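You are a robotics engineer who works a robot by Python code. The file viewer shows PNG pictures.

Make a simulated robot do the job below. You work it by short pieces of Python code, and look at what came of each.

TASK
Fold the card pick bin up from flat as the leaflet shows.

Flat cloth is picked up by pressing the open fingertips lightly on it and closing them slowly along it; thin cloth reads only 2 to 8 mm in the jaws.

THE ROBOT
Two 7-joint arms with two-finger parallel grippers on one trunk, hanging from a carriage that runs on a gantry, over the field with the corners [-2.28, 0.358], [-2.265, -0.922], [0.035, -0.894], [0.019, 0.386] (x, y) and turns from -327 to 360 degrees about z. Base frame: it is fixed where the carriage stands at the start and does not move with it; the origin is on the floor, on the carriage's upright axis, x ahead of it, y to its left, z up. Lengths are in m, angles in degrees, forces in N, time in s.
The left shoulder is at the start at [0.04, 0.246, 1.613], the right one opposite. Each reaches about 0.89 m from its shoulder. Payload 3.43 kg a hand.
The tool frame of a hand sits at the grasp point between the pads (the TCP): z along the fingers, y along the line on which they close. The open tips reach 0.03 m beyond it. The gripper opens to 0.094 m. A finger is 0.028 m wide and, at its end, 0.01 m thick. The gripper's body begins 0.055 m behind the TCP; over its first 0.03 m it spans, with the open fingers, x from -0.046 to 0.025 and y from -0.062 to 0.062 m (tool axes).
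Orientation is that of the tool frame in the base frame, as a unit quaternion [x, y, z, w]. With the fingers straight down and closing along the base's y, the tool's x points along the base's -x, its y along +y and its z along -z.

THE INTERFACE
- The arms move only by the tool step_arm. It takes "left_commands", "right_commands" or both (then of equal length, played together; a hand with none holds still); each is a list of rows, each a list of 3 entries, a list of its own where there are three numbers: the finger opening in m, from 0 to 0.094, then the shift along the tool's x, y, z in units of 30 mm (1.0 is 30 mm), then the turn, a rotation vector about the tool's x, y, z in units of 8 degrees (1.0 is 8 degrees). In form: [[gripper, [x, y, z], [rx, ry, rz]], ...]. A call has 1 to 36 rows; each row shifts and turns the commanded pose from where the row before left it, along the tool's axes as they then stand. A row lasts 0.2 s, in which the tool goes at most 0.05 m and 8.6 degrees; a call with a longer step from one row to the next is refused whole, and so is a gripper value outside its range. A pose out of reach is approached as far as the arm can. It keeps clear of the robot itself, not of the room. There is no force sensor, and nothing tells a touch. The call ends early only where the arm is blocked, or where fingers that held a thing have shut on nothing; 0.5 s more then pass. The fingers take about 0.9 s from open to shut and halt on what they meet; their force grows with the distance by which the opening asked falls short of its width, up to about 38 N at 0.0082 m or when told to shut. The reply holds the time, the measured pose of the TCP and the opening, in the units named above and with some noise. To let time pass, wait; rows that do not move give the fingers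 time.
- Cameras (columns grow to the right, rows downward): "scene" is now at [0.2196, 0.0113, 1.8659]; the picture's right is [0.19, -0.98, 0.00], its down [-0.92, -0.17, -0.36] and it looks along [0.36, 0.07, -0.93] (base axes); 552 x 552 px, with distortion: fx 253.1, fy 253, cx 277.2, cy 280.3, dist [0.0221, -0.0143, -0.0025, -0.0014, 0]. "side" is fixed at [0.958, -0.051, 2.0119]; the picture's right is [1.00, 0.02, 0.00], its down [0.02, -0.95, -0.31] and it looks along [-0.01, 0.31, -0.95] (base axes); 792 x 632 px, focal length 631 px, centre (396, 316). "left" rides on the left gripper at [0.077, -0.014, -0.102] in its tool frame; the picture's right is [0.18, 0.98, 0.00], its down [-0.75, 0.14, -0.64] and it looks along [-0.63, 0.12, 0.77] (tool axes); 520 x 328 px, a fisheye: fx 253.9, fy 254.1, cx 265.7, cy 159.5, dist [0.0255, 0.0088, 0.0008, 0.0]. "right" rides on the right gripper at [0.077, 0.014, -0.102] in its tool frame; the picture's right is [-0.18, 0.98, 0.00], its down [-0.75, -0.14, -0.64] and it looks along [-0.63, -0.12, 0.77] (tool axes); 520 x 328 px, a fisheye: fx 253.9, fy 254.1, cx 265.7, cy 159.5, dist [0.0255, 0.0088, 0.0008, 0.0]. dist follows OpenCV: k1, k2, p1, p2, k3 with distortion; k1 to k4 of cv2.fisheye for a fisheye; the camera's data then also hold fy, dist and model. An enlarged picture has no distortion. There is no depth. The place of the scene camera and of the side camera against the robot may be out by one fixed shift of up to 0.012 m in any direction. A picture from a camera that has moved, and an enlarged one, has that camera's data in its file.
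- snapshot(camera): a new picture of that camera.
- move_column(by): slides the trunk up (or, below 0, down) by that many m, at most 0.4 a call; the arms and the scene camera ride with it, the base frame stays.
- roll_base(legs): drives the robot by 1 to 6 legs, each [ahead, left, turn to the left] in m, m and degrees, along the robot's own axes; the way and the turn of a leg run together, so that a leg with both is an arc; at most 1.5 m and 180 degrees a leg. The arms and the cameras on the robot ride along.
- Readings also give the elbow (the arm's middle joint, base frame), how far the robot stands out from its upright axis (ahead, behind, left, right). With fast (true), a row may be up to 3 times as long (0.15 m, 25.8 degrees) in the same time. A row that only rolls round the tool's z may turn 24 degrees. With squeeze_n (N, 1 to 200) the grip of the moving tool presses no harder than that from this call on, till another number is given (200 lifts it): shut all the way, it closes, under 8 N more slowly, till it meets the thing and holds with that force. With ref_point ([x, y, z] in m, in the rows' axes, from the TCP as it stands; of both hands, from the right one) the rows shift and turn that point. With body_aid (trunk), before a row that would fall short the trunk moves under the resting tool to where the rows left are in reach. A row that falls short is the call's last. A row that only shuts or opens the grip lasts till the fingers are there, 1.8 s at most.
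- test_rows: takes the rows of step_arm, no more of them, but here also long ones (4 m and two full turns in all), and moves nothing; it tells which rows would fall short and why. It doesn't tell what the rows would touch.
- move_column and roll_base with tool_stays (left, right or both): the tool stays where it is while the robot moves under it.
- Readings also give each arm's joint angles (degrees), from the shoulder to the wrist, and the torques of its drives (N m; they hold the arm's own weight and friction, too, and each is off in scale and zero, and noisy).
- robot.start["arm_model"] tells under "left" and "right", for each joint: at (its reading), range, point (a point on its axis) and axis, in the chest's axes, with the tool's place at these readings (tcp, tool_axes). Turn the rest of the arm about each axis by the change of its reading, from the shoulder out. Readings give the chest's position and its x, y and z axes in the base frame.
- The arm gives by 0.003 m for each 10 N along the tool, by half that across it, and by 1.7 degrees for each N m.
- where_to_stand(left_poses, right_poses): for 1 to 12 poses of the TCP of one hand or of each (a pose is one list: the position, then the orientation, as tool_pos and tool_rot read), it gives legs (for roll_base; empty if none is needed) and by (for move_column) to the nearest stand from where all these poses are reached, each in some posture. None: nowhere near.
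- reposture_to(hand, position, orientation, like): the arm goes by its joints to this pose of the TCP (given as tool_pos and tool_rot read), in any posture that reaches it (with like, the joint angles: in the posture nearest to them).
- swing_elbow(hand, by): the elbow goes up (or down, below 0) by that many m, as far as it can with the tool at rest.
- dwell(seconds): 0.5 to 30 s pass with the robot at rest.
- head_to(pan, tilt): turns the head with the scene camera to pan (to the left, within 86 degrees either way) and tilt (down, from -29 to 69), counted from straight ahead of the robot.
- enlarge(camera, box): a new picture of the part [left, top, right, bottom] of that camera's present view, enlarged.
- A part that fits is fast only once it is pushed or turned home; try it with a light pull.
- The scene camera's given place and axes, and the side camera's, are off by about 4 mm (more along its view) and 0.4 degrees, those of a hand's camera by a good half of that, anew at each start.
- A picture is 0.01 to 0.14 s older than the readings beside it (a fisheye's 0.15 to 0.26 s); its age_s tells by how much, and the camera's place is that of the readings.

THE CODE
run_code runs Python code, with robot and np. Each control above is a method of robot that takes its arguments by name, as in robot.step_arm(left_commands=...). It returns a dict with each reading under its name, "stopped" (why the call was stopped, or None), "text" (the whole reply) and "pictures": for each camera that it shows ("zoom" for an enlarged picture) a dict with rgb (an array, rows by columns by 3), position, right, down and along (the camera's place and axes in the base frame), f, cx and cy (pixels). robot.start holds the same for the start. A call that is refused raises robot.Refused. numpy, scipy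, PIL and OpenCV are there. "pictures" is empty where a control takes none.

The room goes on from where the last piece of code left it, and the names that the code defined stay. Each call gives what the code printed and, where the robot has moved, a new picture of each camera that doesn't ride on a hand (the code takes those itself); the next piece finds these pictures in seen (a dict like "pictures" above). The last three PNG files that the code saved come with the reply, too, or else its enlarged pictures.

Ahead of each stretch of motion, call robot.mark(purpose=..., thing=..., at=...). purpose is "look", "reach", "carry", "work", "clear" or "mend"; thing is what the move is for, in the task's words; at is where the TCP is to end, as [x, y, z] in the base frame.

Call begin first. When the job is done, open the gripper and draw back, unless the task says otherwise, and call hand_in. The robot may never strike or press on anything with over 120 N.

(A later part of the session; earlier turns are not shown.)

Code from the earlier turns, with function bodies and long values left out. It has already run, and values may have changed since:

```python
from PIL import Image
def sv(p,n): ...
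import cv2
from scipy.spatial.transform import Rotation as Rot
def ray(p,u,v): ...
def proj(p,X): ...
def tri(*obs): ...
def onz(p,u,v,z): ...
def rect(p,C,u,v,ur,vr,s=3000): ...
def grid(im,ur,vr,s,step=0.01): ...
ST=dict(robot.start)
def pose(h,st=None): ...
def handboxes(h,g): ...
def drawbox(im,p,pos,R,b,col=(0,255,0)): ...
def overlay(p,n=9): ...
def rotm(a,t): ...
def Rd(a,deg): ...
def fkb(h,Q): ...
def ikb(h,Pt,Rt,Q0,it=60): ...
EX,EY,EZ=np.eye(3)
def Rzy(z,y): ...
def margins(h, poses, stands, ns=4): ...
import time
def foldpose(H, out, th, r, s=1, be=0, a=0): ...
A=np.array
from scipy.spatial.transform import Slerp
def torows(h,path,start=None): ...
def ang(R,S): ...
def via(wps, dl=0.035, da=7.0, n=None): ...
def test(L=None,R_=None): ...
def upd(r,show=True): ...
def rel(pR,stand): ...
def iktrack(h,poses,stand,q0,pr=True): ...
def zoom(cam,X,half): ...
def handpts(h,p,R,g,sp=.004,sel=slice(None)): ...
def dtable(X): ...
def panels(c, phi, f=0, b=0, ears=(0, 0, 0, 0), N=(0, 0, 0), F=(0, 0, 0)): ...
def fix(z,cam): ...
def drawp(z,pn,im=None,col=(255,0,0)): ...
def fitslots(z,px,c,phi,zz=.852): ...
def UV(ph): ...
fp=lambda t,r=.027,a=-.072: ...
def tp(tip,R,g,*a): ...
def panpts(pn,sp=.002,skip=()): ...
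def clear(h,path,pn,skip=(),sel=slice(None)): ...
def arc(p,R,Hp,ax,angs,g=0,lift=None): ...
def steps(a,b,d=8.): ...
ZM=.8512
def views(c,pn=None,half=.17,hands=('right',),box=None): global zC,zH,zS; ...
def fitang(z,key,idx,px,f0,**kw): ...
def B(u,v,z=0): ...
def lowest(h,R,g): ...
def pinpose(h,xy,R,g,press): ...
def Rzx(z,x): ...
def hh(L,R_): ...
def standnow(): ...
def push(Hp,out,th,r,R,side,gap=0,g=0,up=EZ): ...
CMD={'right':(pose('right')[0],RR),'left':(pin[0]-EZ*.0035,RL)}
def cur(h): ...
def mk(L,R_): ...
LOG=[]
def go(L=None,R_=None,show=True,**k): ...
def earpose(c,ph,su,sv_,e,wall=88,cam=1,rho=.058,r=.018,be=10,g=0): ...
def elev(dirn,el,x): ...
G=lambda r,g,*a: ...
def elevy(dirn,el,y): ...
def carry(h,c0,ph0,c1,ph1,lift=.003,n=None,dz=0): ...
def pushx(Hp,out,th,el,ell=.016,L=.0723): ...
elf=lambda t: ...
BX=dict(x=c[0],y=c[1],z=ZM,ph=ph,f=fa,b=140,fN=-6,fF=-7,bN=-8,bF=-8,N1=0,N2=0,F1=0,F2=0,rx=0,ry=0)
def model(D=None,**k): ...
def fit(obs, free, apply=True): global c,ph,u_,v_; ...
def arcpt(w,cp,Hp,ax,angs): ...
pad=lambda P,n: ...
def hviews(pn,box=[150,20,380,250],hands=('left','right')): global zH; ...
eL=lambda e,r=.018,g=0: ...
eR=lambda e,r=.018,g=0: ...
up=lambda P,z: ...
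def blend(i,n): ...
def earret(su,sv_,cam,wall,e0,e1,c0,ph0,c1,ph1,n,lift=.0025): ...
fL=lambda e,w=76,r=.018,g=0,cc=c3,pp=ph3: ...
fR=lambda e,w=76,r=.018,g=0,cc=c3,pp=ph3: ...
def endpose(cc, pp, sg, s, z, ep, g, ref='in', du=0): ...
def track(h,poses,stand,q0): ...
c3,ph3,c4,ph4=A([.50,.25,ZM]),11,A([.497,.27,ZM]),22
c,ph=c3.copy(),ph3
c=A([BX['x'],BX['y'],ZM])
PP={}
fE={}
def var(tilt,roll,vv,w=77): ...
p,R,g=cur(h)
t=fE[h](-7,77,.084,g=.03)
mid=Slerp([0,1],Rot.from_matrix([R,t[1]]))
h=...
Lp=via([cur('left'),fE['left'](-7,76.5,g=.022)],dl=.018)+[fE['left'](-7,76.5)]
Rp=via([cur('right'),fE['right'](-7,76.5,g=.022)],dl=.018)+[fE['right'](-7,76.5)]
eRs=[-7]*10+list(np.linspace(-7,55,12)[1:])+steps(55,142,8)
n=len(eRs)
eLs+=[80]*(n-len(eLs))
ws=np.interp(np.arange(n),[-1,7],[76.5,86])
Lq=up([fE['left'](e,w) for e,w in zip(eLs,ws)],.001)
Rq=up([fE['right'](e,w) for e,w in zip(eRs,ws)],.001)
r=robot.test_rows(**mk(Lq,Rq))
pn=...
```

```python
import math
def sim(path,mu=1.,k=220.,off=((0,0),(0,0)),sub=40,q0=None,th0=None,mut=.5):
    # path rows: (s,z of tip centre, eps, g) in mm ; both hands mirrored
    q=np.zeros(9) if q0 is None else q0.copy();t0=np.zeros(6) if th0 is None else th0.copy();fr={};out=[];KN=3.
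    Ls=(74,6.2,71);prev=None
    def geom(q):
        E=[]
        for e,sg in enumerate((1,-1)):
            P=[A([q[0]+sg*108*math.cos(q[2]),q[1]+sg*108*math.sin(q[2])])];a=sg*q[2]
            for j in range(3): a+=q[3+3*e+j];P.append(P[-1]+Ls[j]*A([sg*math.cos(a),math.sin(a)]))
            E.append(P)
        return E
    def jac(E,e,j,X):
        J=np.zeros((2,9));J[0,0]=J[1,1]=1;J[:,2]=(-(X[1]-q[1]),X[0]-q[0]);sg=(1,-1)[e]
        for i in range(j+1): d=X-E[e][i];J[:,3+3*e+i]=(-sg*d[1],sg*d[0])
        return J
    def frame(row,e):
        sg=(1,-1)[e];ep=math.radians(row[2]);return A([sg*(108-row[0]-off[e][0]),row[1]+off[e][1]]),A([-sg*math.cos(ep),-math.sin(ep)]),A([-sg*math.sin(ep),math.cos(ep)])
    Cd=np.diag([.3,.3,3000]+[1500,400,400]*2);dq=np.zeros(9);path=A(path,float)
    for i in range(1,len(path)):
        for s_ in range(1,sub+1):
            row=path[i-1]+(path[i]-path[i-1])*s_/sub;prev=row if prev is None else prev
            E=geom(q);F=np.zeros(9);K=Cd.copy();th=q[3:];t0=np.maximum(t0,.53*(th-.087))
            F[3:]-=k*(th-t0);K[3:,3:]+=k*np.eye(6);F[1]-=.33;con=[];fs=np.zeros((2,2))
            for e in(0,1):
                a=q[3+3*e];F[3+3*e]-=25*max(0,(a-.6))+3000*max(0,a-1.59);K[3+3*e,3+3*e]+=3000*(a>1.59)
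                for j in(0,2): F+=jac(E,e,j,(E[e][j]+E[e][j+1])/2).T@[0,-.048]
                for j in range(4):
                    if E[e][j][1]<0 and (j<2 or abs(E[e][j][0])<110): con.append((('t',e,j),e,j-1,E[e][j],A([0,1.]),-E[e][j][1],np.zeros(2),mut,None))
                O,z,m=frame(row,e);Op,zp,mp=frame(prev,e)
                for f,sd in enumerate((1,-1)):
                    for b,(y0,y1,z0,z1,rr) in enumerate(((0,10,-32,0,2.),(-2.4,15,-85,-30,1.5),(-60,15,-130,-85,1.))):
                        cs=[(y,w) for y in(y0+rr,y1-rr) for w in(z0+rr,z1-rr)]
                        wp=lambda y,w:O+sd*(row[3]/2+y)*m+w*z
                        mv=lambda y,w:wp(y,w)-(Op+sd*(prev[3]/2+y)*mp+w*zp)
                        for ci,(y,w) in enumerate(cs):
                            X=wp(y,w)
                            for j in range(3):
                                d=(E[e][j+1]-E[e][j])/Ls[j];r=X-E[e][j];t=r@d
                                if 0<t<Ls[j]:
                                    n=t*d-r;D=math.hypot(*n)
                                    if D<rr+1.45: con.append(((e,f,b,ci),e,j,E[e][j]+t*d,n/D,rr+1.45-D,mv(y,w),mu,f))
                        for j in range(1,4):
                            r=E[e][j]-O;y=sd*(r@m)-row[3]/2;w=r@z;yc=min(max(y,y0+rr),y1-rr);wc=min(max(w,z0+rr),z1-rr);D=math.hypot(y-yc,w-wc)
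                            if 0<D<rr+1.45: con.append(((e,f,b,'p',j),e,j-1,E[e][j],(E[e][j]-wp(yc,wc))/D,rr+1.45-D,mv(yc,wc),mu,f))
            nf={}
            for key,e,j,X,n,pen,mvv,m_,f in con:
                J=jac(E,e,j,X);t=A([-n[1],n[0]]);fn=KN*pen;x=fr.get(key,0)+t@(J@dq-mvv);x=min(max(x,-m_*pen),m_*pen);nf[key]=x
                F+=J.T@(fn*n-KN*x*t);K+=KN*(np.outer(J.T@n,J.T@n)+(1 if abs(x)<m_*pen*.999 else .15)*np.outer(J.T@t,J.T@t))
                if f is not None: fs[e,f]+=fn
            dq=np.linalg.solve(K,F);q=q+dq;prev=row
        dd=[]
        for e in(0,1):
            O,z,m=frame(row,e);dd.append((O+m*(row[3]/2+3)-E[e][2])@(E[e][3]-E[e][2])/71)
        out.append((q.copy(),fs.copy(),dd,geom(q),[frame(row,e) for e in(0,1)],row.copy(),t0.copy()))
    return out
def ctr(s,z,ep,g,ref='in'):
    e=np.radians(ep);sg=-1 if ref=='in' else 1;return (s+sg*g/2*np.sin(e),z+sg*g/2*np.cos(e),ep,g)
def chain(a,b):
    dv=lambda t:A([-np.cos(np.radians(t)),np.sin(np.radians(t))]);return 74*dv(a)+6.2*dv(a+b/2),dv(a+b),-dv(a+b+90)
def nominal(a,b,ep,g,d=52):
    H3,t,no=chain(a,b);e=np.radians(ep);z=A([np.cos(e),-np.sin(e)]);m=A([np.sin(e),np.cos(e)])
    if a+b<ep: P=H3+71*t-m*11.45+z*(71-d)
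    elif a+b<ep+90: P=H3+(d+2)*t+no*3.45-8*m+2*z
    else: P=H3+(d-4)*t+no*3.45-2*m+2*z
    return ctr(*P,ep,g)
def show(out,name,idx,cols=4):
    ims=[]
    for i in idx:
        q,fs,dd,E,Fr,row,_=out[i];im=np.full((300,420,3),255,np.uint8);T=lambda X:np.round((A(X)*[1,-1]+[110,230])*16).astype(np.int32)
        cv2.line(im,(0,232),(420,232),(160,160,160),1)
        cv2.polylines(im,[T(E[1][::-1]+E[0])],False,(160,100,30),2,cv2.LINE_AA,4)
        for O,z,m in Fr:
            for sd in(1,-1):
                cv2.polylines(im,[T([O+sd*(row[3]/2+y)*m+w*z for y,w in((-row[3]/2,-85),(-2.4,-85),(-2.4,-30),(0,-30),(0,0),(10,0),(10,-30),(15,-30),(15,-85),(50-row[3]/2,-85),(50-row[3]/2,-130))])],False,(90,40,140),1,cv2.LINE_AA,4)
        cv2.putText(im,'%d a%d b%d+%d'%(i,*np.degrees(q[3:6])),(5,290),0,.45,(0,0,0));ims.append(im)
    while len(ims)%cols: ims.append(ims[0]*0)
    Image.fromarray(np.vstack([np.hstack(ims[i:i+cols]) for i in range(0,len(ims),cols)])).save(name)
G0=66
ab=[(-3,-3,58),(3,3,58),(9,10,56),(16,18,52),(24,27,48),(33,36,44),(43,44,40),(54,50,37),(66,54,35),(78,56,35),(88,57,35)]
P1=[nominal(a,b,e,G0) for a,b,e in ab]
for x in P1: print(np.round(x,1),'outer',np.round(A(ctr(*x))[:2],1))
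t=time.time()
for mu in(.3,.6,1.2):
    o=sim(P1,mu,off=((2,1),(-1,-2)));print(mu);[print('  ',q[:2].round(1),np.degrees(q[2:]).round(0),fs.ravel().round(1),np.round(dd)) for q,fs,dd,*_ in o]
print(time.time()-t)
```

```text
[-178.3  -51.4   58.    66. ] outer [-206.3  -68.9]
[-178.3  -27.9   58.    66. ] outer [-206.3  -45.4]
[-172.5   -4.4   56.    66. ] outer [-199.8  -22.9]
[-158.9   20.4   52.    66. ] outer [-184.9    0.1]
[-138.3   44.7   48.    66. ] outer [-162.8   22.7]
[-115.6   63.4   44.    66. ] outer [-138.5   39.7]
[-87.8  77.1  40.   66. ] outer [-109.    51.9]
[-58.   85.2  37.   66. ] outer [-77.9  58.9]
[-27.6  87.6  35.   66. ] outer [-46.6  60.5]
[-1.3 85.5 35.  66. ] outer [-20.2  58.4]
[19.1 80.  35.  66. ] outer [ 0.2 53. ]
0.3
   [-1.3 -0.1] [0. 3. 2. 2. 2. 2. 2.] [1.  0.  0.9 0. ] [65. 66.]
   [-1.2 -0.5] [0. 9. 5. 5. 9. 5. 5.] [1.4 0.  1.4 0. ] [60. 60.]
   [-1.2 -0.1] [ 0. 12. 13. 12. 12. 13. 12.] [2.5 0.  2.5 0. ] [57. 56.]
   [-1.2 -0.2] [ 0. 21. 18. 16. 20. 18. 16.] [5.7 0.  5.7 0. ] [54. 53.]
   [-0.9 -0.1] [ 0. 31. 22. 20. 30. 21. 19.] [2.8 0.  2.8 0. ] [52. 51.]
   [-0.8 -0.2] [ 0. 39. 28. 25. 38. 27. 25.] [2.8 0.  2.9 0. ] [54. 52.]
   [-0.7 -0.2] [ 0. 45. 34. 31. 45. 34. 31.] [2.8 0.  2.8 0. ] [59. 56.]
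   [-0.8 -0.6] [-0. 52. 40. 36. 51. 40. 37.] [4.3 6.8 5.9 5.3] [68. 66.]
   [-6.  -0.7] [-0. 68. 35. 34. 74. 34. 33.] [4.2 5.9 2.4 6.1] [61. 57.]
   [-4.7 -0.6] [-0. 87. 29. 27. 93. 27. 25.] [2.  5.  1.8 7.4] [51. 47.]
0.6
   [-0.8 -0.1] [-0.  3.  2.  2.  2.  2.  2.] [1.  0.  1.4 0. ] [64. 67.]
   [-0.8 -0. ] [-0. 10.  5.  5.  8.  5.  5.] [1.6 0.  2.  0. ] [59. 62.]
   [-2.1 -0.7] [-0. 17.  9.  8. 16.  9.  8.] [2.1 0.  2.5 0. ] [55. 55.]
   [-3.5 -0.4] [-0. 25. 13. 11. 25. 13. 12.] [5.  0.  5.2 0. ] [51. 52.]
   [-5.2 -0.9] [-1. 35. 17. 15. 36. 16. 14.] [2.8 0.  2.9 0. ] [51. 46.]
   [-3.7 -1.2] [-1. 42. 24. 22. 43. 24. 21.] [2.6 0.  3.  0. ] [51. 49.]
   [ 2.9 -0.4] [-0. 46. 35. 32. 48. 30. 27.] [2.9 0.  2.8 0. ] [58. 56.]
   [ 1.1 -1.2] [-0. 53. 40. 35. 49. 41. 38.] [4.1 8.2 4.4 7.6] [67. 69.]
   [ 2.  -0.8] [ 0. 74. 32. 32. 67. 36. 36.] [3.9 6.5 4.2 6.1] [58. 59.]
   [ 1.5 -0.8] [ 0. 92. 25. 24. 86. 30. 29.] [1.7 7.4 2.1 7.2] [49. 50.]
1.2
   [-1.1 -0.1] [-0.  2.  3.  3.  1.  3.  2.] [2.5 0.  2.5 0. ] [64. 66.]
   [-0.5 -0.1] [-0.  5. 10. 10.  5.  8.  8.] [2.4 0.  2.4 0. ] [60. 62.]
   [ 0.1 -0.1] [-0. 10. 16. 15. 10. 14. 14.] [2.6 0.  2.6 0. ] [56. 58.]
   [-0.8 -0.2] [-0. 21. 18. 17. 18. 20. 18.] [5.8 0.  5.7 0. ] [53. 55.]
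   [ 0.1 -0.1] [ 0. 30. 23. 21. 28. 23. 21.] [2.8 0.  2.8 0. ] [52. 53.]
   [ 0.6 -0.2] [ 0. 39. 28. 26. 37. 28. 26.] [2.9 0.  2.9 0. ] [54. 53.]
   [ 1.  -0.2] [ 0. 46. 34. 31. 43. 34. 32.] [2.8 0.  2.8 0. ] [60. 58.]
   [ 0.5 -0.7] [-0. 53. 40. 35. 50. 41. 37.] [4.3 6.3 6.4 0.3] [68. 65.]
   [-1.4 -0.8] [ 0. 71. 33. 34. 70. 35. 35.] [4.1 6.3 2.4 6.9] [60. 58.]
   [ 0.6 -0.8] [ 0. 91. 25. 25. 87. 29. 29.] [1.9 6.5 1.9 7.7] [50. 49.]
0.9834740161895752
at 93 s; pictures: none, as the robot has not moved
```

```python
def rep(P_,mus=(.3,.6,1.2),**k):
    os=[]
    for mu in mus:
        o=sim(P_,mu,sub=200,**k);os.append(o);print(mu);[print('  ',i+1,q[:2].round(1),np.degrees(q[2:]).round(0),fs.ravel().round(1),np.round(dd)) for i,(q,fs,dd,*_) in enumerate(o)]
    return os
G0=60
ab=[(-6,-6,58,52),(3,3,57,52),(9,10,54,52),(16,18,49,51),(24,28,43,50),(33,40,37,48),(43,52,32,46),(54,60,28,45),(66,60,28,45),(78,58,30,45),(87,56,33,45)]
P1=[nominal(a,b,e,G0,d) for a,b,e,d in ab]
for x in P1: print(np.round(x,1),'outer',np.round(A(ctr(*x))[:2],1))
os=rep(P1,off=((2,1),(-1,-2)));show(os[0],'a.png',range(10));show(os[2],'b.png',range(10))
```

```text
[-174.2  -61.5   58.    60. ] outer [-199.7  -77.4]
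[-175.1  -26.7   57.    60. ] outer [-200.3  -43.1]
[-168.6   -3.5   54.    60. ] outer [-192.9  -21.2]
[-153.8   20.4   49.    60. ] outer [-176.4    0.8]
[-131.7   43.6   43.    60. ] outer [-152.1   21.7]
[-105.    60.5   37.    60. ] outer [-123.    36.6]
[-74.   71.1  32.   60. ] outer [-89.9  45.6]
[-44.3  75.9  28.   60. ] outer [-58.3  49.4]
[-21.4  79.8  28.   60. ] outer [-35.5  53.3]
[-0.7 80.6 30.  60. ] outer [-15.7  54.6]
[13.7 79.  33.  60. ] outer [-2.7 53.9]
0.3
   1 [-2.  -0.1] [0. 3. 2. 2. 2. 2. 2.] [0.5 0.  0.5 0. ] [66. 64.]
   2 [-2.2 -0. ] [ 0. 10.  5.  4.  9.  5.  4.] [0.6 0.  0.6 0. ] [61. 59.]
   3 [-3.3 -0. ] [ 0. 17.  8.  7. 17.  8.  7.] [0.7 0.  0.8 0. ] [56. 50.]
   4 [-2.2  7.1] [ 0. 26. 10.  8. 26. 10.  8.] [1.6 0.  2.2 0. ] [45. 42.]
   5 [ 2. 42.] [ 2. 28.  9.  7. 30. 10.  8.] [1.5 0.  1.5 0. ] [10. 17.]
   6 [ 7.2 78.7] [ 4. 28.  4.  2. 32.  9.  7.] [1.5 0.  2.  0. ] [-33. -13.]
   7 [ 17.  112.7] [ 4. 21.  3.  2. 24.  5.  3.] [0.9 0.  1.3 0. ] [-78. -39.]
   8 [ 20.8 126.7] [ 4. 23.  3.  2. 25.  5.  3.] [1.4 0.  1.5 0. ] [-107.  -60.]
   9 [ 23.8 140. ] [ 5. 25.  3.  2. 26.  5.  3.] [1.4 0.  1.5 0. ] [-136.  -83.]
   10 [ 32.6 160.4] [ 7. 17.  3.  2. 24.  7.  6.] [0.6 0.  0.6 0. ] [-169.  -97.]
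0.6
   1 [-1.9 -0.1] [0. 3. 2. 2. 2. 2. 2.] [0.6 0.  0.4 0. ] [66. 64.]
   2 [-1.7 -0. ] [ 0. 10.  5.  4.  9.  4.  4.] [0.7 0.  0.5 0. ] [61. 59.]
   3 [-6.3 -0.2] [ 0. 17.  8.  7. 18.  9.  8.] [0.8 0.  0.7 0. ] [59. 47.]
   4 [-1.2  2. ] [-1. 29. 11. 10. 26.  9.  8.] [1.1 0.  1.4 0. ] [49. 44.]
   5 [15.3 36.4] [ 6. 31.  6.  4. 32. 11.  9.] [2.  0.  2.1 0. ] [-2. 36.]
   6 [15.3 92.8] [ 3. 23.  5.  3. 23.  7.  5.] [1.1 0.  1.  0. ] [-46. -11.]
   7 [ 18.6 114.3] [ 4. 22.  4.  3. 21.  6.  4.] [0.8 0.  1.1 0. ] [-80. -39.]
   8 [ 19.7 130.5] [ 4. 21.  4.  3. 21.  6.  5.] [0.8 0.  1.2 0. ] [-107.  -63.]
   9 [ 21.2 145.6] [ 4. 22.  4.  3. 22.  7.  5.] [0.9 0.  0.8 0. ] [-135.  -88.]
   10 [ 19.3 163.4] [ 3. 19.  4.  3. 19.  4.  3.] [0.5 0.  0.4 0. ] [-156. -112.]
1.2
   1 [ 4.4 -0. ] [0. 7. 4. 4. 0. 1. 1.] [0.6 0.  0.4 0. ] [56. 72.]
   2 [ 9.6 -0. ] [ 0. 15.  6.  5.  6.  3.  3.] [0.7 0.  0.4 0. ] [46. 71.]
   3 [8.  3.4] [ 1. 18.  3.  2. 16.  7.  6.] [0.6 0.  0.5 0. ] [43. 63.]
   4 [-5.6 11.3] [ 7. 13.  5.  4.  7.  2.  2.] [3.5 0.  0.  0. ] [39. 32.]
   5 [-28.3  20.4] [11. 12.  1.  0. 11.  2.  2.] [9.2 0.  0.  0. ] [ 40. -12.]
   6 [-56.7  31.2] [14.  9. -1. -2.  9.  2.  2.] [4.8 0.  0.  0. ] [ 42. -76.]
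   7 [-84.5  37.1] [15.  8. -3. -4.  9.  2.  2.] [5.5 0.  0.  0. ] [  42. -135.]
   8 [-106.9   39.3] [16.  7. -3. -4.  8.  2.  2.] [5.6 0.  0.  0. ] [  42. -181.]
   9 [-128.1   38.3] [16.  8. -3. -4.  9.  2.  2.] [5.5 0.  0.  0. ] [  42. -223.]
   10 [-143.8   35.2] [15.  9. -1. -2.  9.  2.  2.] [5.4 0.  0.  0. ] [  42. -253.]
at 93 s; pictures: a.png, b.png
```

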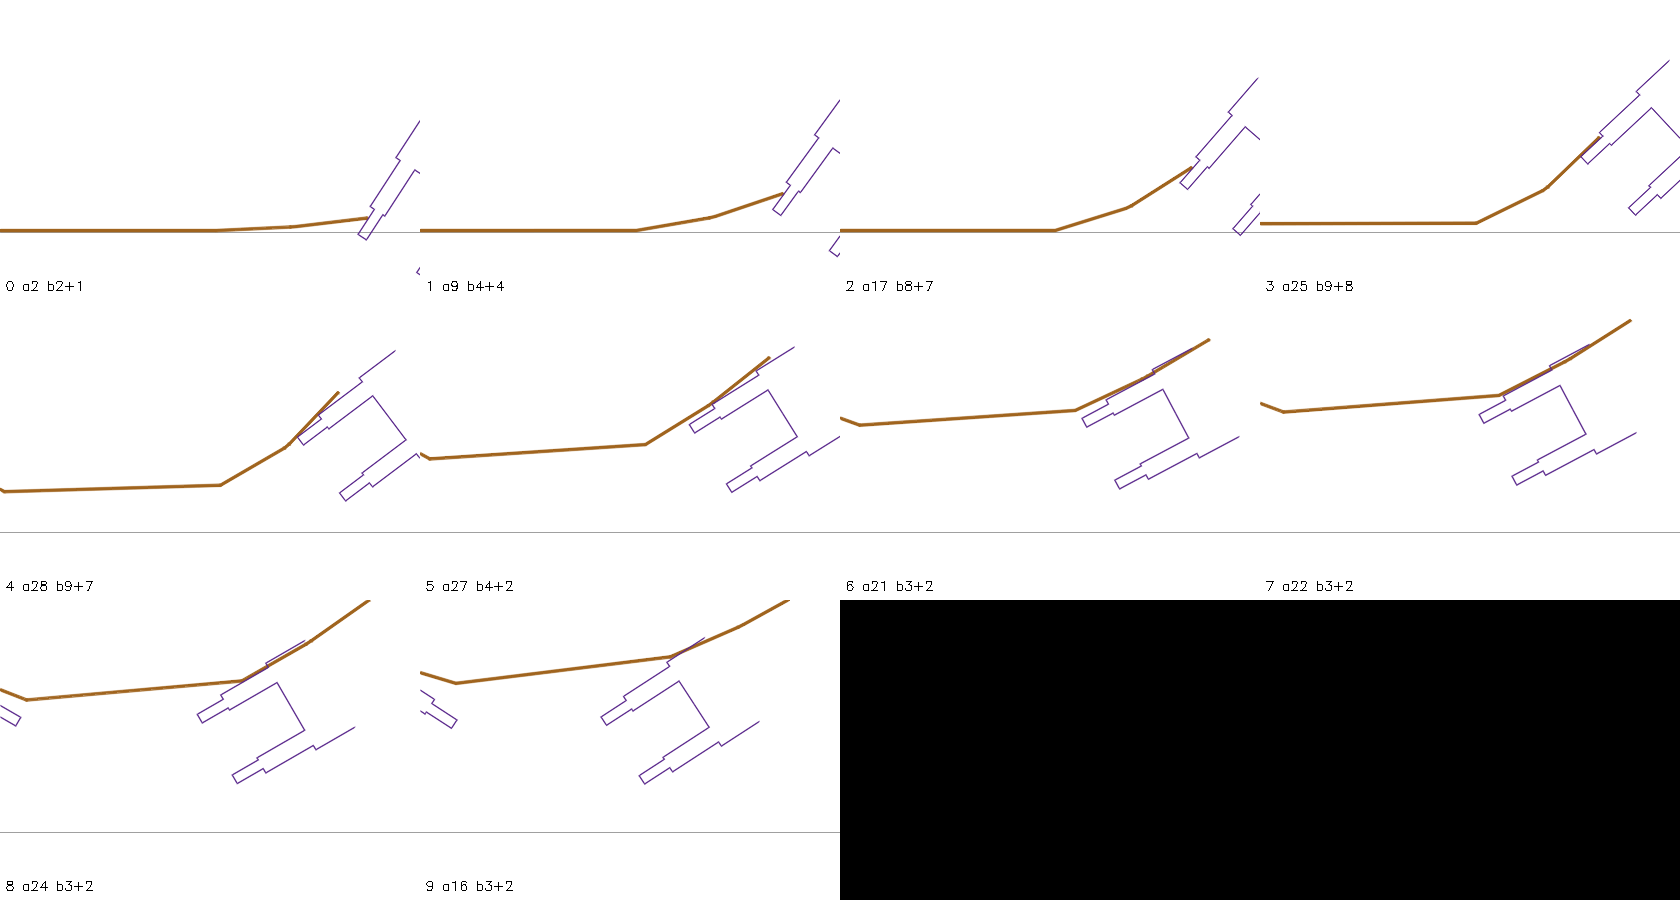

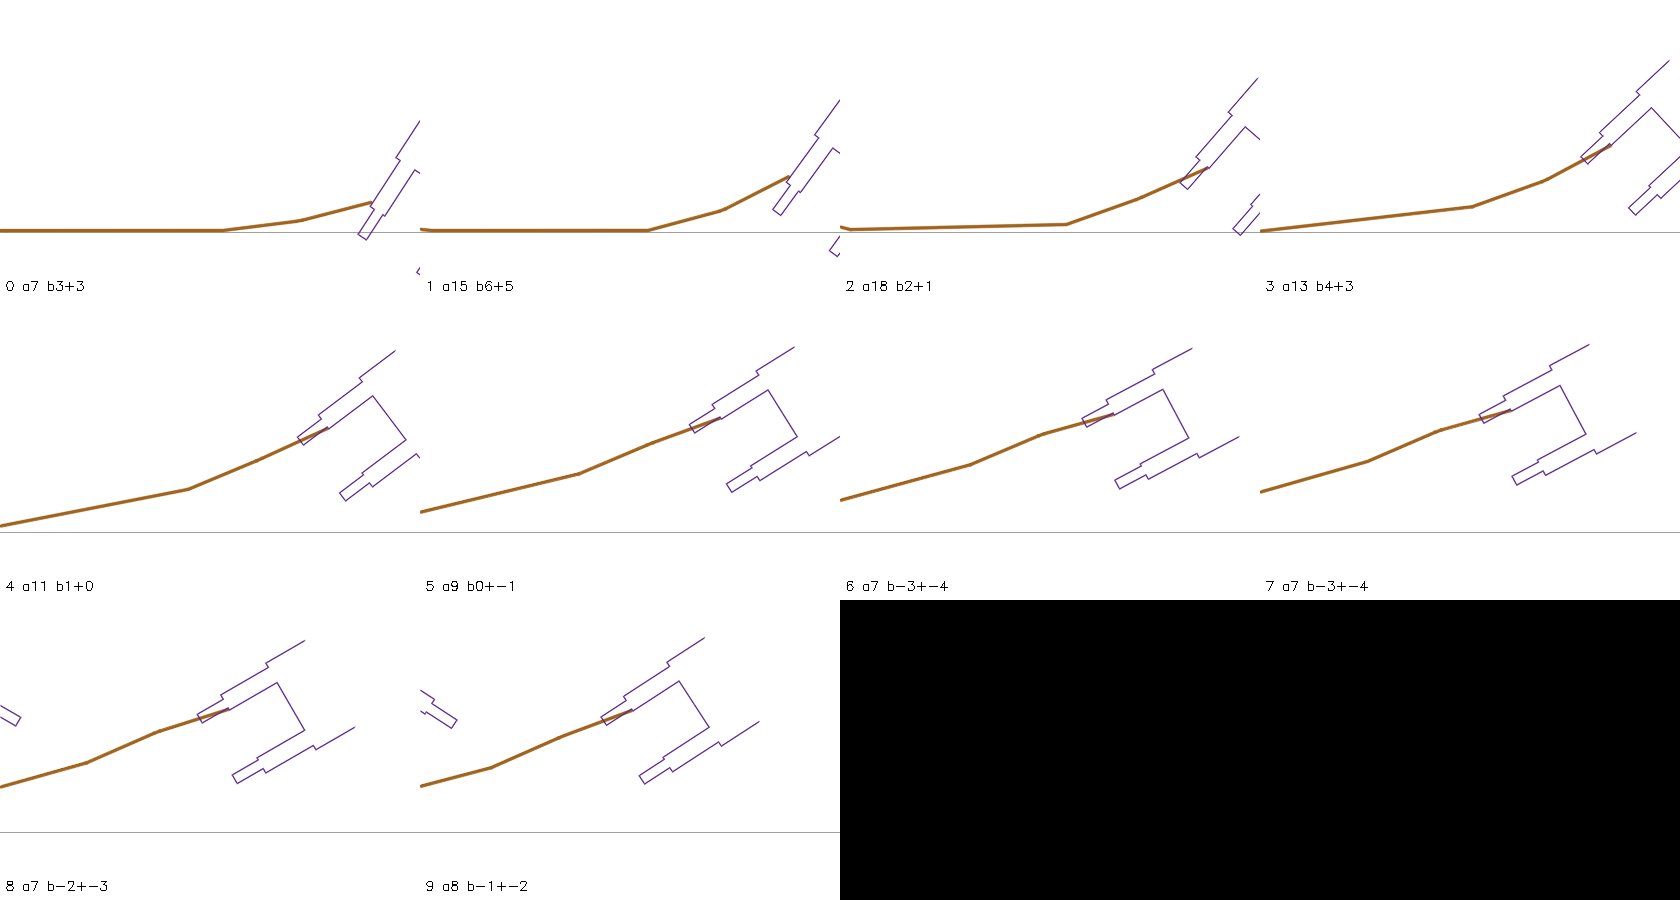

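```python
def sim1(path,mu=1.,k=220.,off=(0,0),sub=150,q0=(0,0,0),th0=(0,0,0),it=3):
    q=np.radians(A(q0,float));t0=np.radians(A(th0,float));fr={};out=[];KN=3.;Ls=(74,6.2,71);prev=None
    def geom(q):
        P=[A([108.,0])];a=0
        for j in range(3): a+=q[j];P.append(P[-1]+Ls[j]*A([math.cos(a),math.sin(a)]))
        return P
    def jac(E,j,X):
        J=np.zeros((2,3))
        for i in range(j+1): d=X-E[i];J[:,i]=(-d[1],d[0])
        return J
    def frame(row):
        ep=math.radians(row[2]);return A([108-row[0]-off[0],row[1]+off[1]]),A([-math.cos(ep),-math.sin(ep)]),A([-math.sin(ep),math.cos(ep)])
    Cd=np.diag([900.,300,300]);dq=np.zeros(3);path=A(path,float)
    for i in range(1,len(path)):
        for s_ in range(1,sub+1):
            row=path[i-1]+(path[i]-path[i-1])*min(1,s_/(sub*.9));prev=row if prev is None else prev
            E=geom(q);t0=np.maximum(t0,.53*(q-.087));F=-k*(q-t0);K=Cd+k*np.eye(3);con=[];fs=np.zeros(2);Ft=np.zeros(2)
            F[0]-=25*max(0,(q[0]-.6))+3000*max(0,q[0]-1.59);K[0,0]+=3000*(q[0]>1.59)
            for j in(0,2): F+=jac(E,j,(E[j]+E[j+1])/2).T@[0,-.048]
            if q.sum()>3.5 and E[3][0]>102: con.append(('st',2,E[3],A([-1.,0]),E[3][0]-102,np.zeros(2),0.,None))
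            O,z,m=frame(row);Op,zp,mp=frame(prev)
            for f,sd in enumerate((1,-1)):
                wp=lambda y,w:O+sd*(row[3]/2+y)*m+w*z
                mv=lambda y,w:wp(y,w)-(Op+sd*(prev[3]/2+y)*mp+w*zp)
                for b,(y0,y1,z0,z1,rr) in enumerate(((0,10,-32,0,2.),(-2.4,15,-85,-30,1.5),(-60,15,-130,-85,1.))):
                    for ci,(y,w) in enumerate([(y,z1-rr) for y in(y0+rr,y1-rr)]):
                        X=wp(y,w)
                        for j in range(3):
                            d=(E[j+1]-E[j])/Ls[j];r=X-E[j];t=r@d
                            if 0<t<Ls[j]:
                                n=t*d-r;D=math.hypot(*n)
                                if D<rr+1.45: con.append(((f,b,ci),j,E[j]+t*d,n/D,rr+1.45-D,mv(y,w),mu,f))
                    for j in range(1,4):
                        r=E[j]-O;y=sd*(r@m)-row[3]/2;w=r@z;yc=min(max(y,y0+rr),y1-rr);wc=min(max(w,z0+rr),z1-rr);D=math.hypot(y-yc,w-wc)
                        if 0<D<rr+1.45: con.append(((f,b,'p',j),j-1,E[j],(E[j]-wp(yc,wc))/D,rr+1.45-D,mv(yc,wc),mu,f))
            nf={}
            for key,j,X,n,pen,mvv,m_,f in con:
                J=jac(E,j,X);t=A([-n[1],n[0]]);fn=KN*pen;x=fr.get(key,0)+t@(J@dq-mvv);x=min(max(x,-m_*pen),m_*pen);nf[key]=x
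                F+=J.T@(fn*n-KN*x*t);K+=KN*(np.outer(J.T@n,J.T@n)*1.5+np.outer(J.T@t,J.T@t))
                if f is not None: fs[f]+=fn;Ft+=fn*n-KN*x*t
            fr=nf;dq=np.linalg.solve(K,F);q=q+dq;prev=row
        d=(O+m*(row[3]/2+3)-E[2])@(E[3]-E[2])/71
        out.append((np.r_[0,0,0,q],np.r_[fs,Ft],d,[geom(q),[A([-108.,0])]],[frame(row)],row.copy(),np.degrees(t0)))
    return out
def rep1(P_,mus=(.25,.6,1.2),**k):
    os=[sim1(P_,mu,**k) for mu in mus]
    for i in range(len(P_)-1): print(i+1,np.round(P_[i+1]),' | '.join('a%3d b%3d %3d d%3d F%.1f %.1f (%.1f %.1f)'%(*np.degrees(o[i][0][3:]),o[i][2],*o[i][1]) for o in os))
    return os
G0=60
ab=[(-6,-6,55,52),(3,3,55,52),(10,8,53,52),(18,14,50,51),(28,22,46,50),(38,32,41,49),(48,43,37,47),(58,52,34,46),(68,57,32,45),(78,58,32,45),(86,57,33,45)]
P1=[nominal(a,b,e,G0,d) for a,b,e,d in ab]
P2=[ctr(s,z,e,g,'out') for s,z,e,g in[(-2.5,55,41,60),(-2.5,56,49,60),(-2.5,57,57,58),(-2.5,57,65,55),(-2.5,56,73,52),(-2.5,52,81,48),(-2.5,45,88,43),(-4,38,90,37),(-4,32,90,30),(-4,28,90,22),(-4,26,90,14)]]
os=rep1(P1+P2);show(os[0],'a.png',range(1,21,1),5);show(os[2],'b.png',range(1,21,1),5)
```

```text
1 [-174.  -28.   55.   60.] a  2 b  1   1 d 64 F0.3 0.0 (-0.3 0.1) | a  2 b  1   1 d 64 F0.3 0.0 (-0.3 0.1) | a  2 b  1   1 d 64 F0.1 0.0 (-0.0 0.1)
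2 [-168.   -4.   53.   60.] a  9 b  4   4 d 60 F0.4 0.0 (-0.4 0.2) | a  9 b  4   4 d 60 F0.4 0.0 (-0.4 0.1) | a  9 b  4   4 d 60 F0.3 0.0 (-0.2 0.2)
3 [-155.   21.   50.   60.] a 15 b  9   8 d 54 F0.4 0.0 (-0.4 0.2) | a 15 b  9   9 d 55 F0.5 0.0 (-0.6 0.1) | a 15 b 10   9 d 55 F0.5 0.0 (-0.7 0.0)
4 [-132.   48.   46.   60.] a 26 b 13  12 d 50 F0.6 0.0 (-0.5 0.2) | a 25 b 14  13 d 50 F0.6 0.0 (-0.7 0.1) | a 24 b 15  13 d 51 F0.7 0.0 (-0.9 -0.1)
5 [-106.   67.   41.   60.] a 36 b 18  16 d 47 F0.8 0.0 (-0.8 0.1) | a 35 b 19  17 d 48 F0.8 0.0 (-0.8 -0.0) | a 35 b 19  17 d 48 F0.8 0.0 (-0.9 -0.1)
6 [-76.  78.  37.  60.] a 45 b 24  21 d 45 F1.0 0.0 (-1.0 -0.1) | a 45 b 25  22 d 46 F1.0 0.0 (-1.0 -0.1) | a 44 b 26  23 d 46 F1.0 0.0 (-1.0 -0.2)
7 [-46.  83.  34.  60.] a 55 b 29  25 d 44 F1.1 0.0 (-1.1 -0.2) | a 55 b 29  26 d 45 F1.1 0.0 (-1.1 -0.2) | a 54 b 30  26 d 45 F1.1 0.0 (-1.1 -0.3)
8 [-22.  82.  32.  60.] a 62 b 35  30 d 48 F1.4 0.0 (-1.3 -0.6) | a 65 b 33  28 d 45 F1.4 0.0 (-1.3 -0.5) | a 64 b 33  28 d 45 F1.4 0.0 (-1.3 -0.5)
9 [-2. 81. 32. 60.] a 72 b 35  31 d 48 F1.3 1.3 (-1.9 -1.1) | a 75 b 33  28 d 45 F1.4 0.0 (-1.5 -0.5) | a 75 b 33  28 d 45 F1.4 0.0 (-1.5 -0.5)
10 [12. 79. 33. 60.] a 85 b 30  26 d 42 F1.0 2.1 (-2.6 -1.3) | a 85 b 30  26 d 42 F1.3 2.3 (-2.6 -2.7) | a 85 b 30  27 d 43 F1.3 3.3 (-3.1 -5.6)
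11 [17. 78. 41. 60.] a 87 b 33  29 d 45 F1.2 1.3 (-2.1 -0.5) | a 87 b 33  28 d 44 F1.4 0.3 (-1.7 -0.6) | a 88 b 33  27 d 43 F1.3 0.0 (-1.7 -0.5)
12 [20. 76. 49. 60.] a 87 b 38  33 d 47 F1.5 1.0 (-1.8 -1.0) | a 87 b 38  32 d 47 F1.5 0.3 (-1.6 -1.0) | a 91 b 36  29 d 43 F1.5 0.0 (-1.9 -0.8)
13 [22. 73. 57. 58.] a 87 b 42  37 d 48 F1.6 1.0 (-1.7 -1.2) | a 88 b 43  36 d 48 F1.6 0.2 (-1.5 -1.3) | a 92 b 41  32 d 43 F1.6 0.0 (-2.2 -1.1)
14 [22. 69. 65. 55.] a 87 b 47  42 d 48 F1.8 1.1 (-1.6 -1.5) | a 88 b 48  41 d 47 F1.8 0.3 (-1.4 -1.5) | a 92 b 47  37 d 42 F1.9 0.0 (-2.0 -1.8)
15 [22. 64. 73. 52.] a 88 b 53  47 d 48 F2.0 1.3 (-1.5 -2.3) | a 88 b 54  46 d 47 F2.0 0.4 (-1.3 -2.3) | a 92 b 53  43 d 42 F2.1 0.0 (-1.9 -2.4)
16 [21. 56. 81. 48.] a 87 b 60  54 d 48 F2.3 1.9 (-1.6 -2.7) | a 88 b 61  52 d 47 F2.3 0.9 (-1.3 -3.0) | a 92 b 63  49 d 42 F2.4 0.0 (-1.6 -3.4)
17 [19. 46. 88. 43.] a 88 b 68  61 d 49 F2.5 4.8 (-1.4 -5.4) | a 88 b 69  60 d 49 F2.5 3.6 (-1.3 -5.9) | a 90 b 72  57 d 46 F2.6 0.0 (-0.6 -3.9)
18 [14. 38. 90. 37.] a 89 b 74  69 d 48 F2.9 2.7 (-0.8 -2.9) | a 89 b 73  70 d 48 F2.9 3.2 (-0.8 -3.6) | a 89 b 79  64 d 47 F2.7 0.8 (-0.6 -4.8)
19 [11. 32. 90. 30.] a 89 b 80  74 d 49 F3.1 3.2 (-0.8 -2.8) | a 89 b 81  72 d 48 F3.0 2.7 (-0.7 -4.5) | a 89 b 84  69 d 48 F2.9 1.6 (-0.5 -6.1)
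20 [ 7. 28. 90. 22.] a 89 b 85  80 d 49 F3.3 3.7 (-0.8 -2.6) | a 89 b 87  78 d 48 F3.2 3.3 (-0.7 -4.6) | a 89 b 90  74 d 48 F3.1 2.5 (-0.5 -7.3)
21 [ 3. 26. 90. 14.] a 89 b 89  85 d 48 F4.5 5.2 (-0.8 -2.6) | a 89 b 92  83 d 48 F4.5 5.0 (-0.8 -5.3) | a 89 b 95  79 d 48 F4.4 4.6 (-0.7 -9.4)
at 93 s; pictures: none, as the robot has not moved
```

```python
c4,ph4=A([.494,.25,ZM]),21.5
n=9
def ret(w1):
    o={}
    for h,e0 in(('left',80),('right',142)):
        o[h]=[fE[h](e0+(71-e0)*i/n,86+(w1-86)*i/n,cc=c+(c4-c)*blend(i,n)+EZ*(.002 if i<n else .0005),pp=ph+(ph4-ph)*i/n) for i in range(1,n+1)];o[h]+=[o[h][-1][:2]+(.026,)]
    return o
for n in(9,10,11):
    o=ret(78);m_=max(ang(a[1],b[1]) for P_ in o.values() for a,b in zip(P_,P_[1:]))
    if m_<8.5: break
print(n,m_)
for w1 in(78,81,84):
    o=ret(w1);r=robot.test_rows(**mk(o['left'],o['right']));print(w1,r['text'])
    if 'every row' in r['text']: break
assert 'every row' in r['text']
go(o['left'],o['right'])
BX.update(x=c4[0],y=c4[1],ph=ph4,fN=71,fF=71,bF=69);c,ph=c4.copy(),ph4;u_,v_=UV(ph);pn=model()
views(c,pn,half=.27,hands=());hviews(pn)
```

```text
10 8.228054490690354
78 every row is in reach
t 96.2 base [0.0147, 0.1838, 14.9] chest [0.0157, 0.185, 1.3682]
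left [0.4875, 0.3766, 0.9084] g 0.0262 q [16.2, -10.4, -11.3, 82.9, -14.8, -100.7, 16.3] tq [9.52, -8.79, -0.57, 9.78, -0.15, 0.08, 0.01] el [0.1292, 0.4012, 1.0582]
right [0.5749, 0.1499, 0.9074] g 0.027 q [81.8, 5.2, -127.7, 46.0, -72.4, 29.0, -73.8] tq [24.01, -0.46, 4.64, -3.71, -0.58, 0.27, 0.06] el [0.4394, 0.0374, 1.3011]
 err left [ 0.4 -1.1  0.5] mm [ 0.1  0.3 -0.2]
 err right [ 0.3 -0.7 -1.3] mm [-0.  -0.2  0.6]
at 96 s; pictures: scene, side, a.png, b.png, c.png
```

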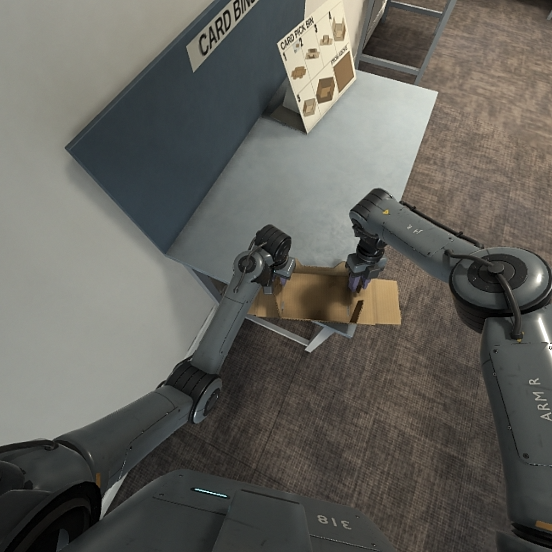

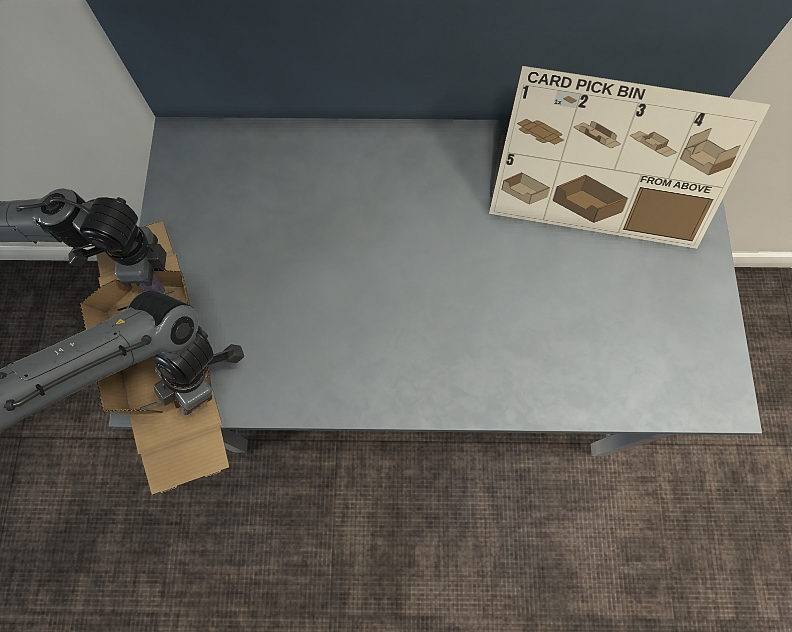

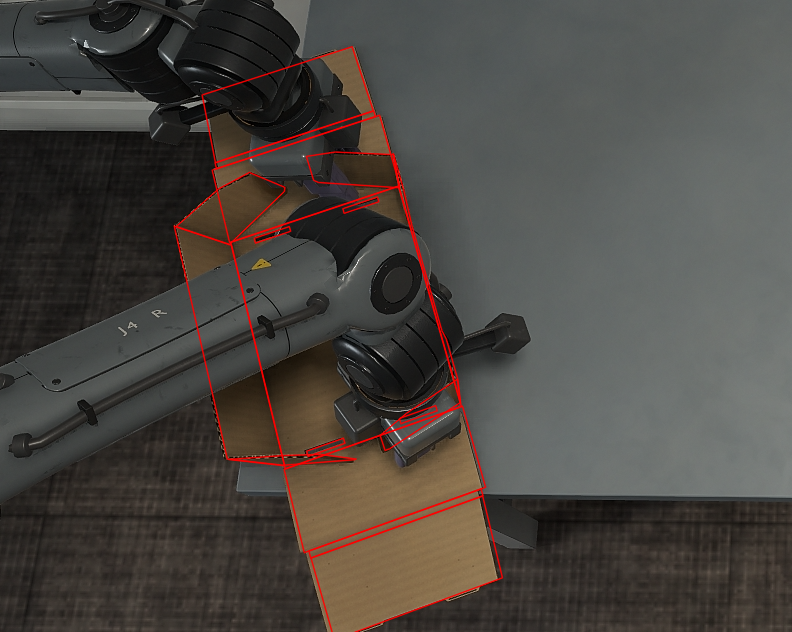

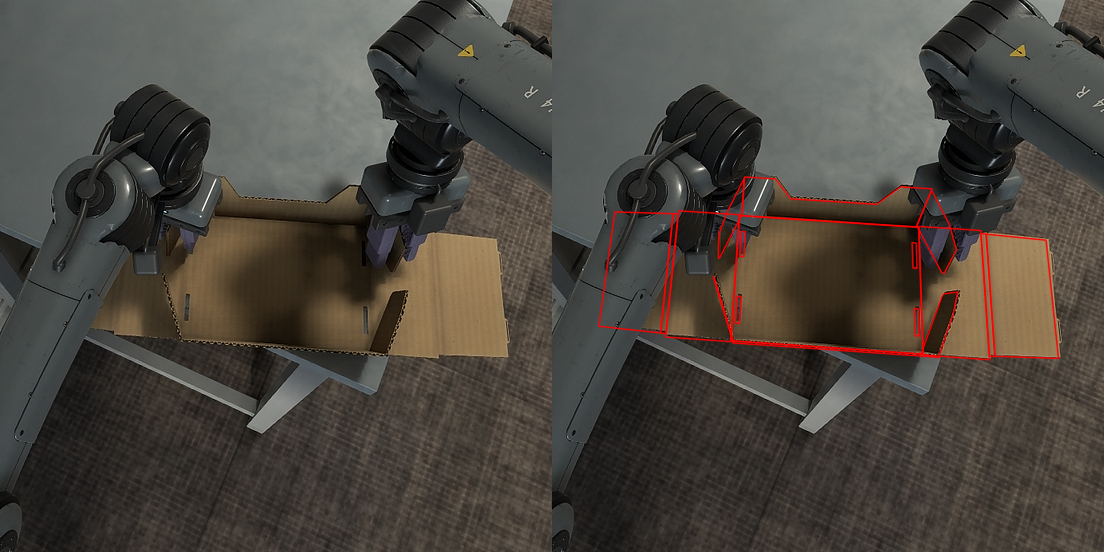

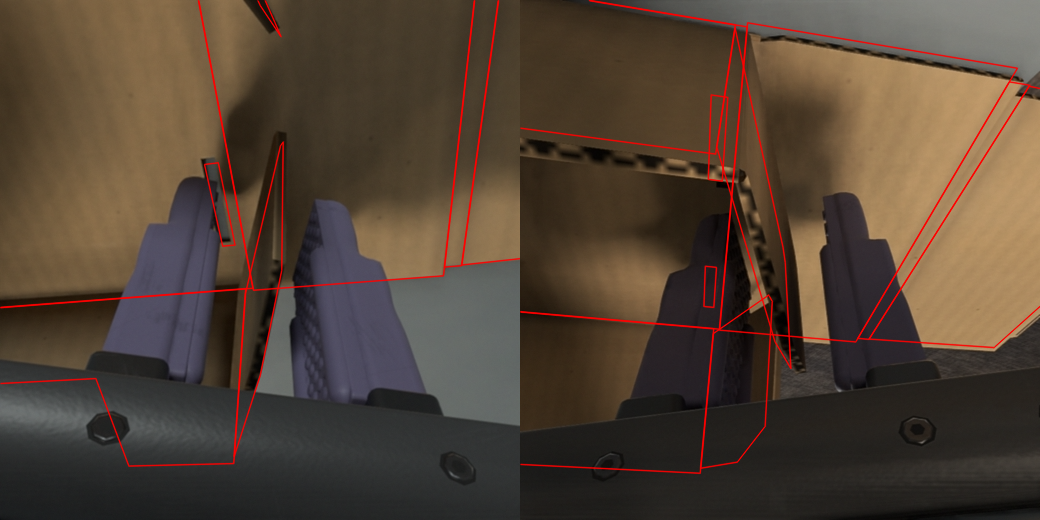

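```python
PP={}
for h in('left','right'):
    p,R,g=cur(h);d=np.cos(np.radians(78))*u_+np.sin(np.radians(78))*EZ
    PP[h]=via([cur(h),(p+d*.072,R,g)],dl=.025);clear(h,PP[h]+[(PP[h][-1][0]+A([.003,-.09,0])*s,R,g) for s in(.2,.4,.6,1)],pn)
robot.mark(purpose="reach",thing="floor and near end wall of the card pick bin",at=endpose(c,ph,-1,-150,-30,55,.06)[0].tolist())
go(PP['left'],PP['right'],show=False)
def rebase(r):
    # the commanded pose rides with the robot
    old={h:pose(h) for h in CMD};upd(r)
    for h in CMD:
        p,R=pose(h);M=R@old[h][1].T;CMD[h]=(p+.5*M@(CMD[h][0]-old[h][0]),M@CMD[h][1])
rebase(robot.roll_base(legs=[[-.018,-.085,0]]))
views(c,pn,half=.27,hands=());hviews(pn)
```

```text
left 12fF/50 12fF/73 24fF/97 20fF/97 23fF/97 36fF/97 58f/97
right 12fN/48 12fN/71 23fN/95 20fN/95 24fN/95 33fN/96 -/100
 err left [-10.9  -3.6 -54.1] mm [ 0.1  0.3 -0.2]
 err right [ -9.4  -3.5 -48.2] mm [-0.  -0.2  0.6]
t 102.3 base [0.0156, 0.0993, 14.7] chest [0.0222, 0.0984, 1.3688]
left [0.4943, 0.2926, 0.9246] g 0.0262 q [16.9, -11.0, -10.8, 84.3, -14.8, -103.0, 15.9] tq [9.23, -8.63, -1.12, 10.43, -0.18, 0.13, 0.06] el [0.135, 0.3132, 1.0596]
right [0.5837, 0.0664, 0.9313] g 0.027 q [84.5, 6.0, -126.8, 48.0, -74.3, 29.4, -73.8] tq [24.69, 0.31, 5.13, -3.6, -0.5, 0.13, 0.1] el [0.4512, -0.0547, 1.3188]
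at 102 s; pictures: scene, side, a.png, b.png, c.png
```

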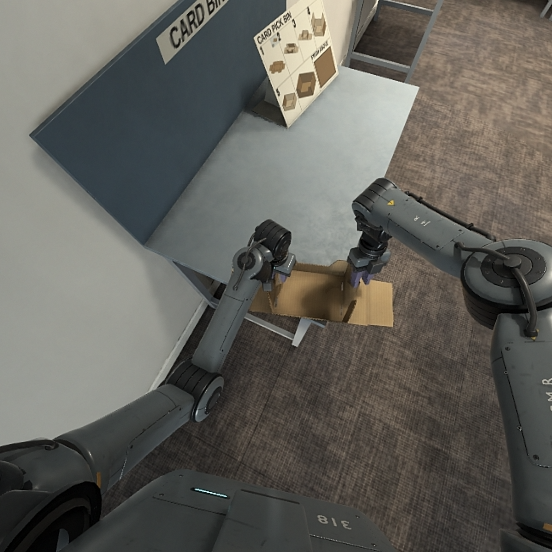

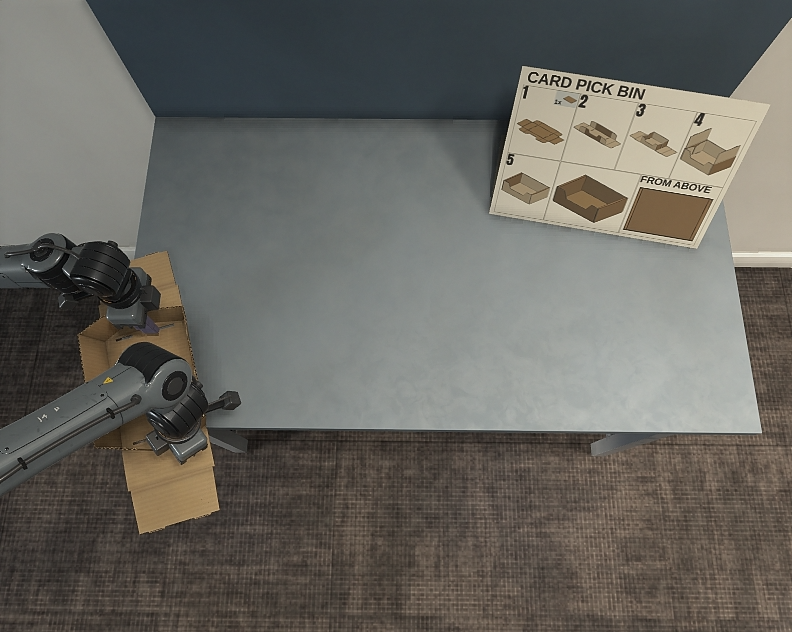

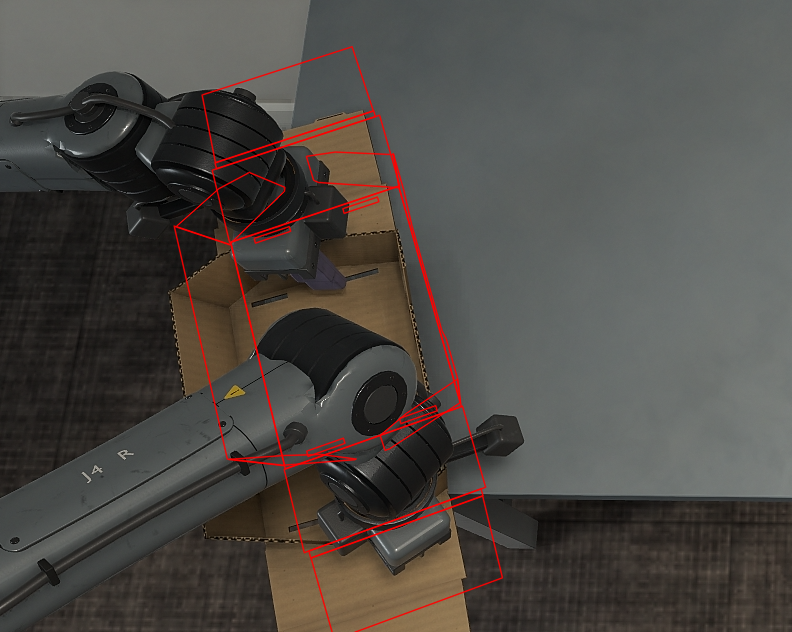

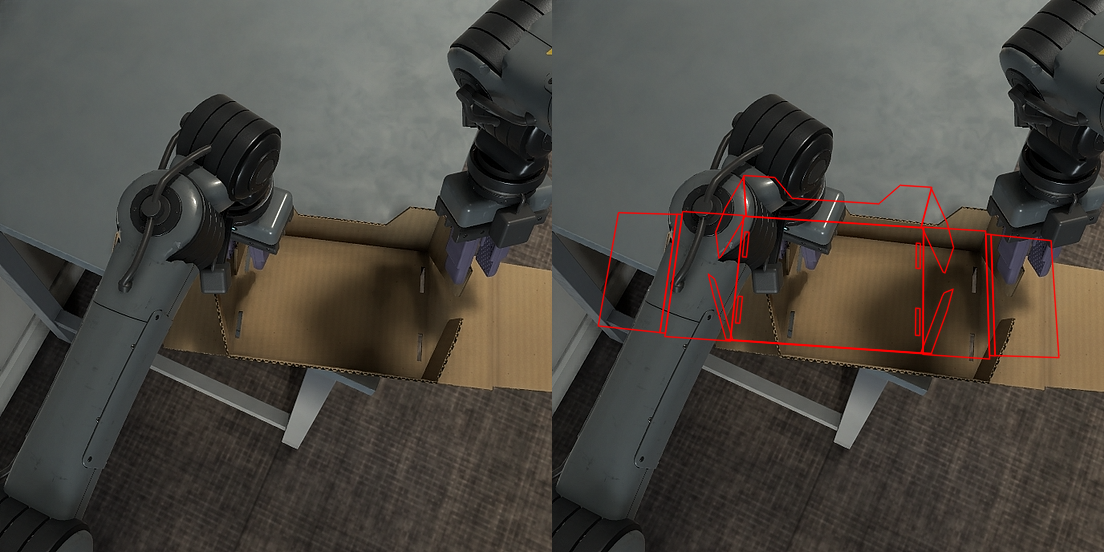

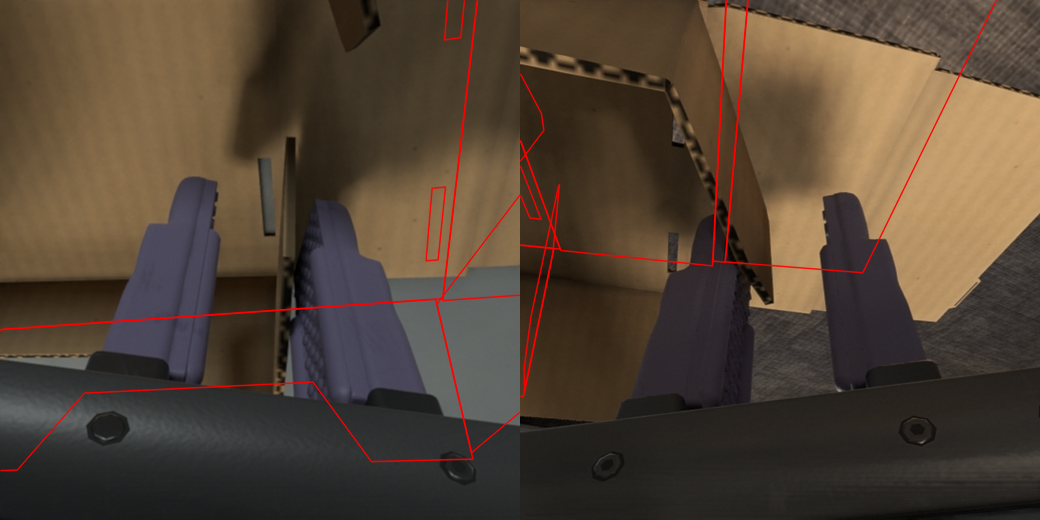

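```python
print(LOG[-1]['text'][:400]);print(LOG[-1]['text'][-400:])
for h in CMD: CMD[h]=pose(h)
_go=go
def go(L=None,R_=None,show=True,**k):
    t=robot.test_rows(**mk(L,R_))['text']
    if 'every row' not in t: raise RuntimeError(t)
    r=_go(L,R_,show,**k)
    for h in CMD:
        if np.linalg.norm(pose(h)[0]-CMD[h][0])>.014 or r.get('stopped'): raise RuntimeError('off target '+r['text'])
    return r
BX.update(x=.497,y=.175,ph=19)
fit([(zS,'slot11',None,(361.5,275)),(zS,'slot-11',None,(270,301.5)),(zS,'slot-1-1',1,(289,526)),(zS,'b',1,(203,537)),(zS,'b',2,(171,292)),(zS,'f',6,(398,233)),(zS,'No',2,(465,578)),(zS,'Fi',2,(361,111)),(zS,'fF',(1,2),(355,235)),(zH['right'],'fN',3,(249,299)),(zS,'bN',(1,2),(280,540))],['x','y','ph','b','f','fF','fN','bN'])
pn=model();Image.fromarray(drawp(zS,pn)).save('a.png');hviews(pn)
```

```text
time: 97.0
left_tool_pos: [0.4901, 0.3796, 0.9242]
left_tool_rot: [-0.024, 0.999, -0.033, 0.004]
left_gripper_width: 0.0262
left_joint angles: [17.0, -11.0, -10.7, 84.3, -14.8, -103.0, 15.9]
left_joint torques: [9.31, -7.67, -1.04, 10.26, -0.22, 0.19, 0.07]
left_elbow: [0.1317, 0.3931, 1.061]
left hand out of reach, approached as far as the arm can: row 1 (row 1: the arm would meet the robot's bod
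llow a turn about the tool's z of: [0.0, -220.0]
right joints allow a turn about the tool's z of: [250.0, -110.0]
trunk travel left (down, up): [-0.522, 0.259]
robot x, y, heading: [0.0147, 0.1838, 14.9]
stands out: [0.668, 0.094, 0.314, 0.34]
chest position: [0.0153, 0.1851, 1.3681]
chest axes: [[0.9668, 0.2556, -0.0003], [-0.2556, 0.9668, 0.0001], [0.0003, 0.0, 1.0]]
head pan, tilt: [10.7, 68.8]
{'x': 0.4958, 'y': 0.1835, 'ph': 17.5983, 'b': 75.8116, 'f': 74.2903, 'fF': 83.8446, 'fN': 62.1661, 'bN': 71.5339} res mm [-1.1  0.3 -0.9 -1.2 -1.   1.9  1.8  1.2 -1.6 -0.3 -0.5 -2.5  0.7  0.3  2.7 -0.5  0.   0.2  0.7 -0. ]
at 102 s; pictures: a.png, c.png
```

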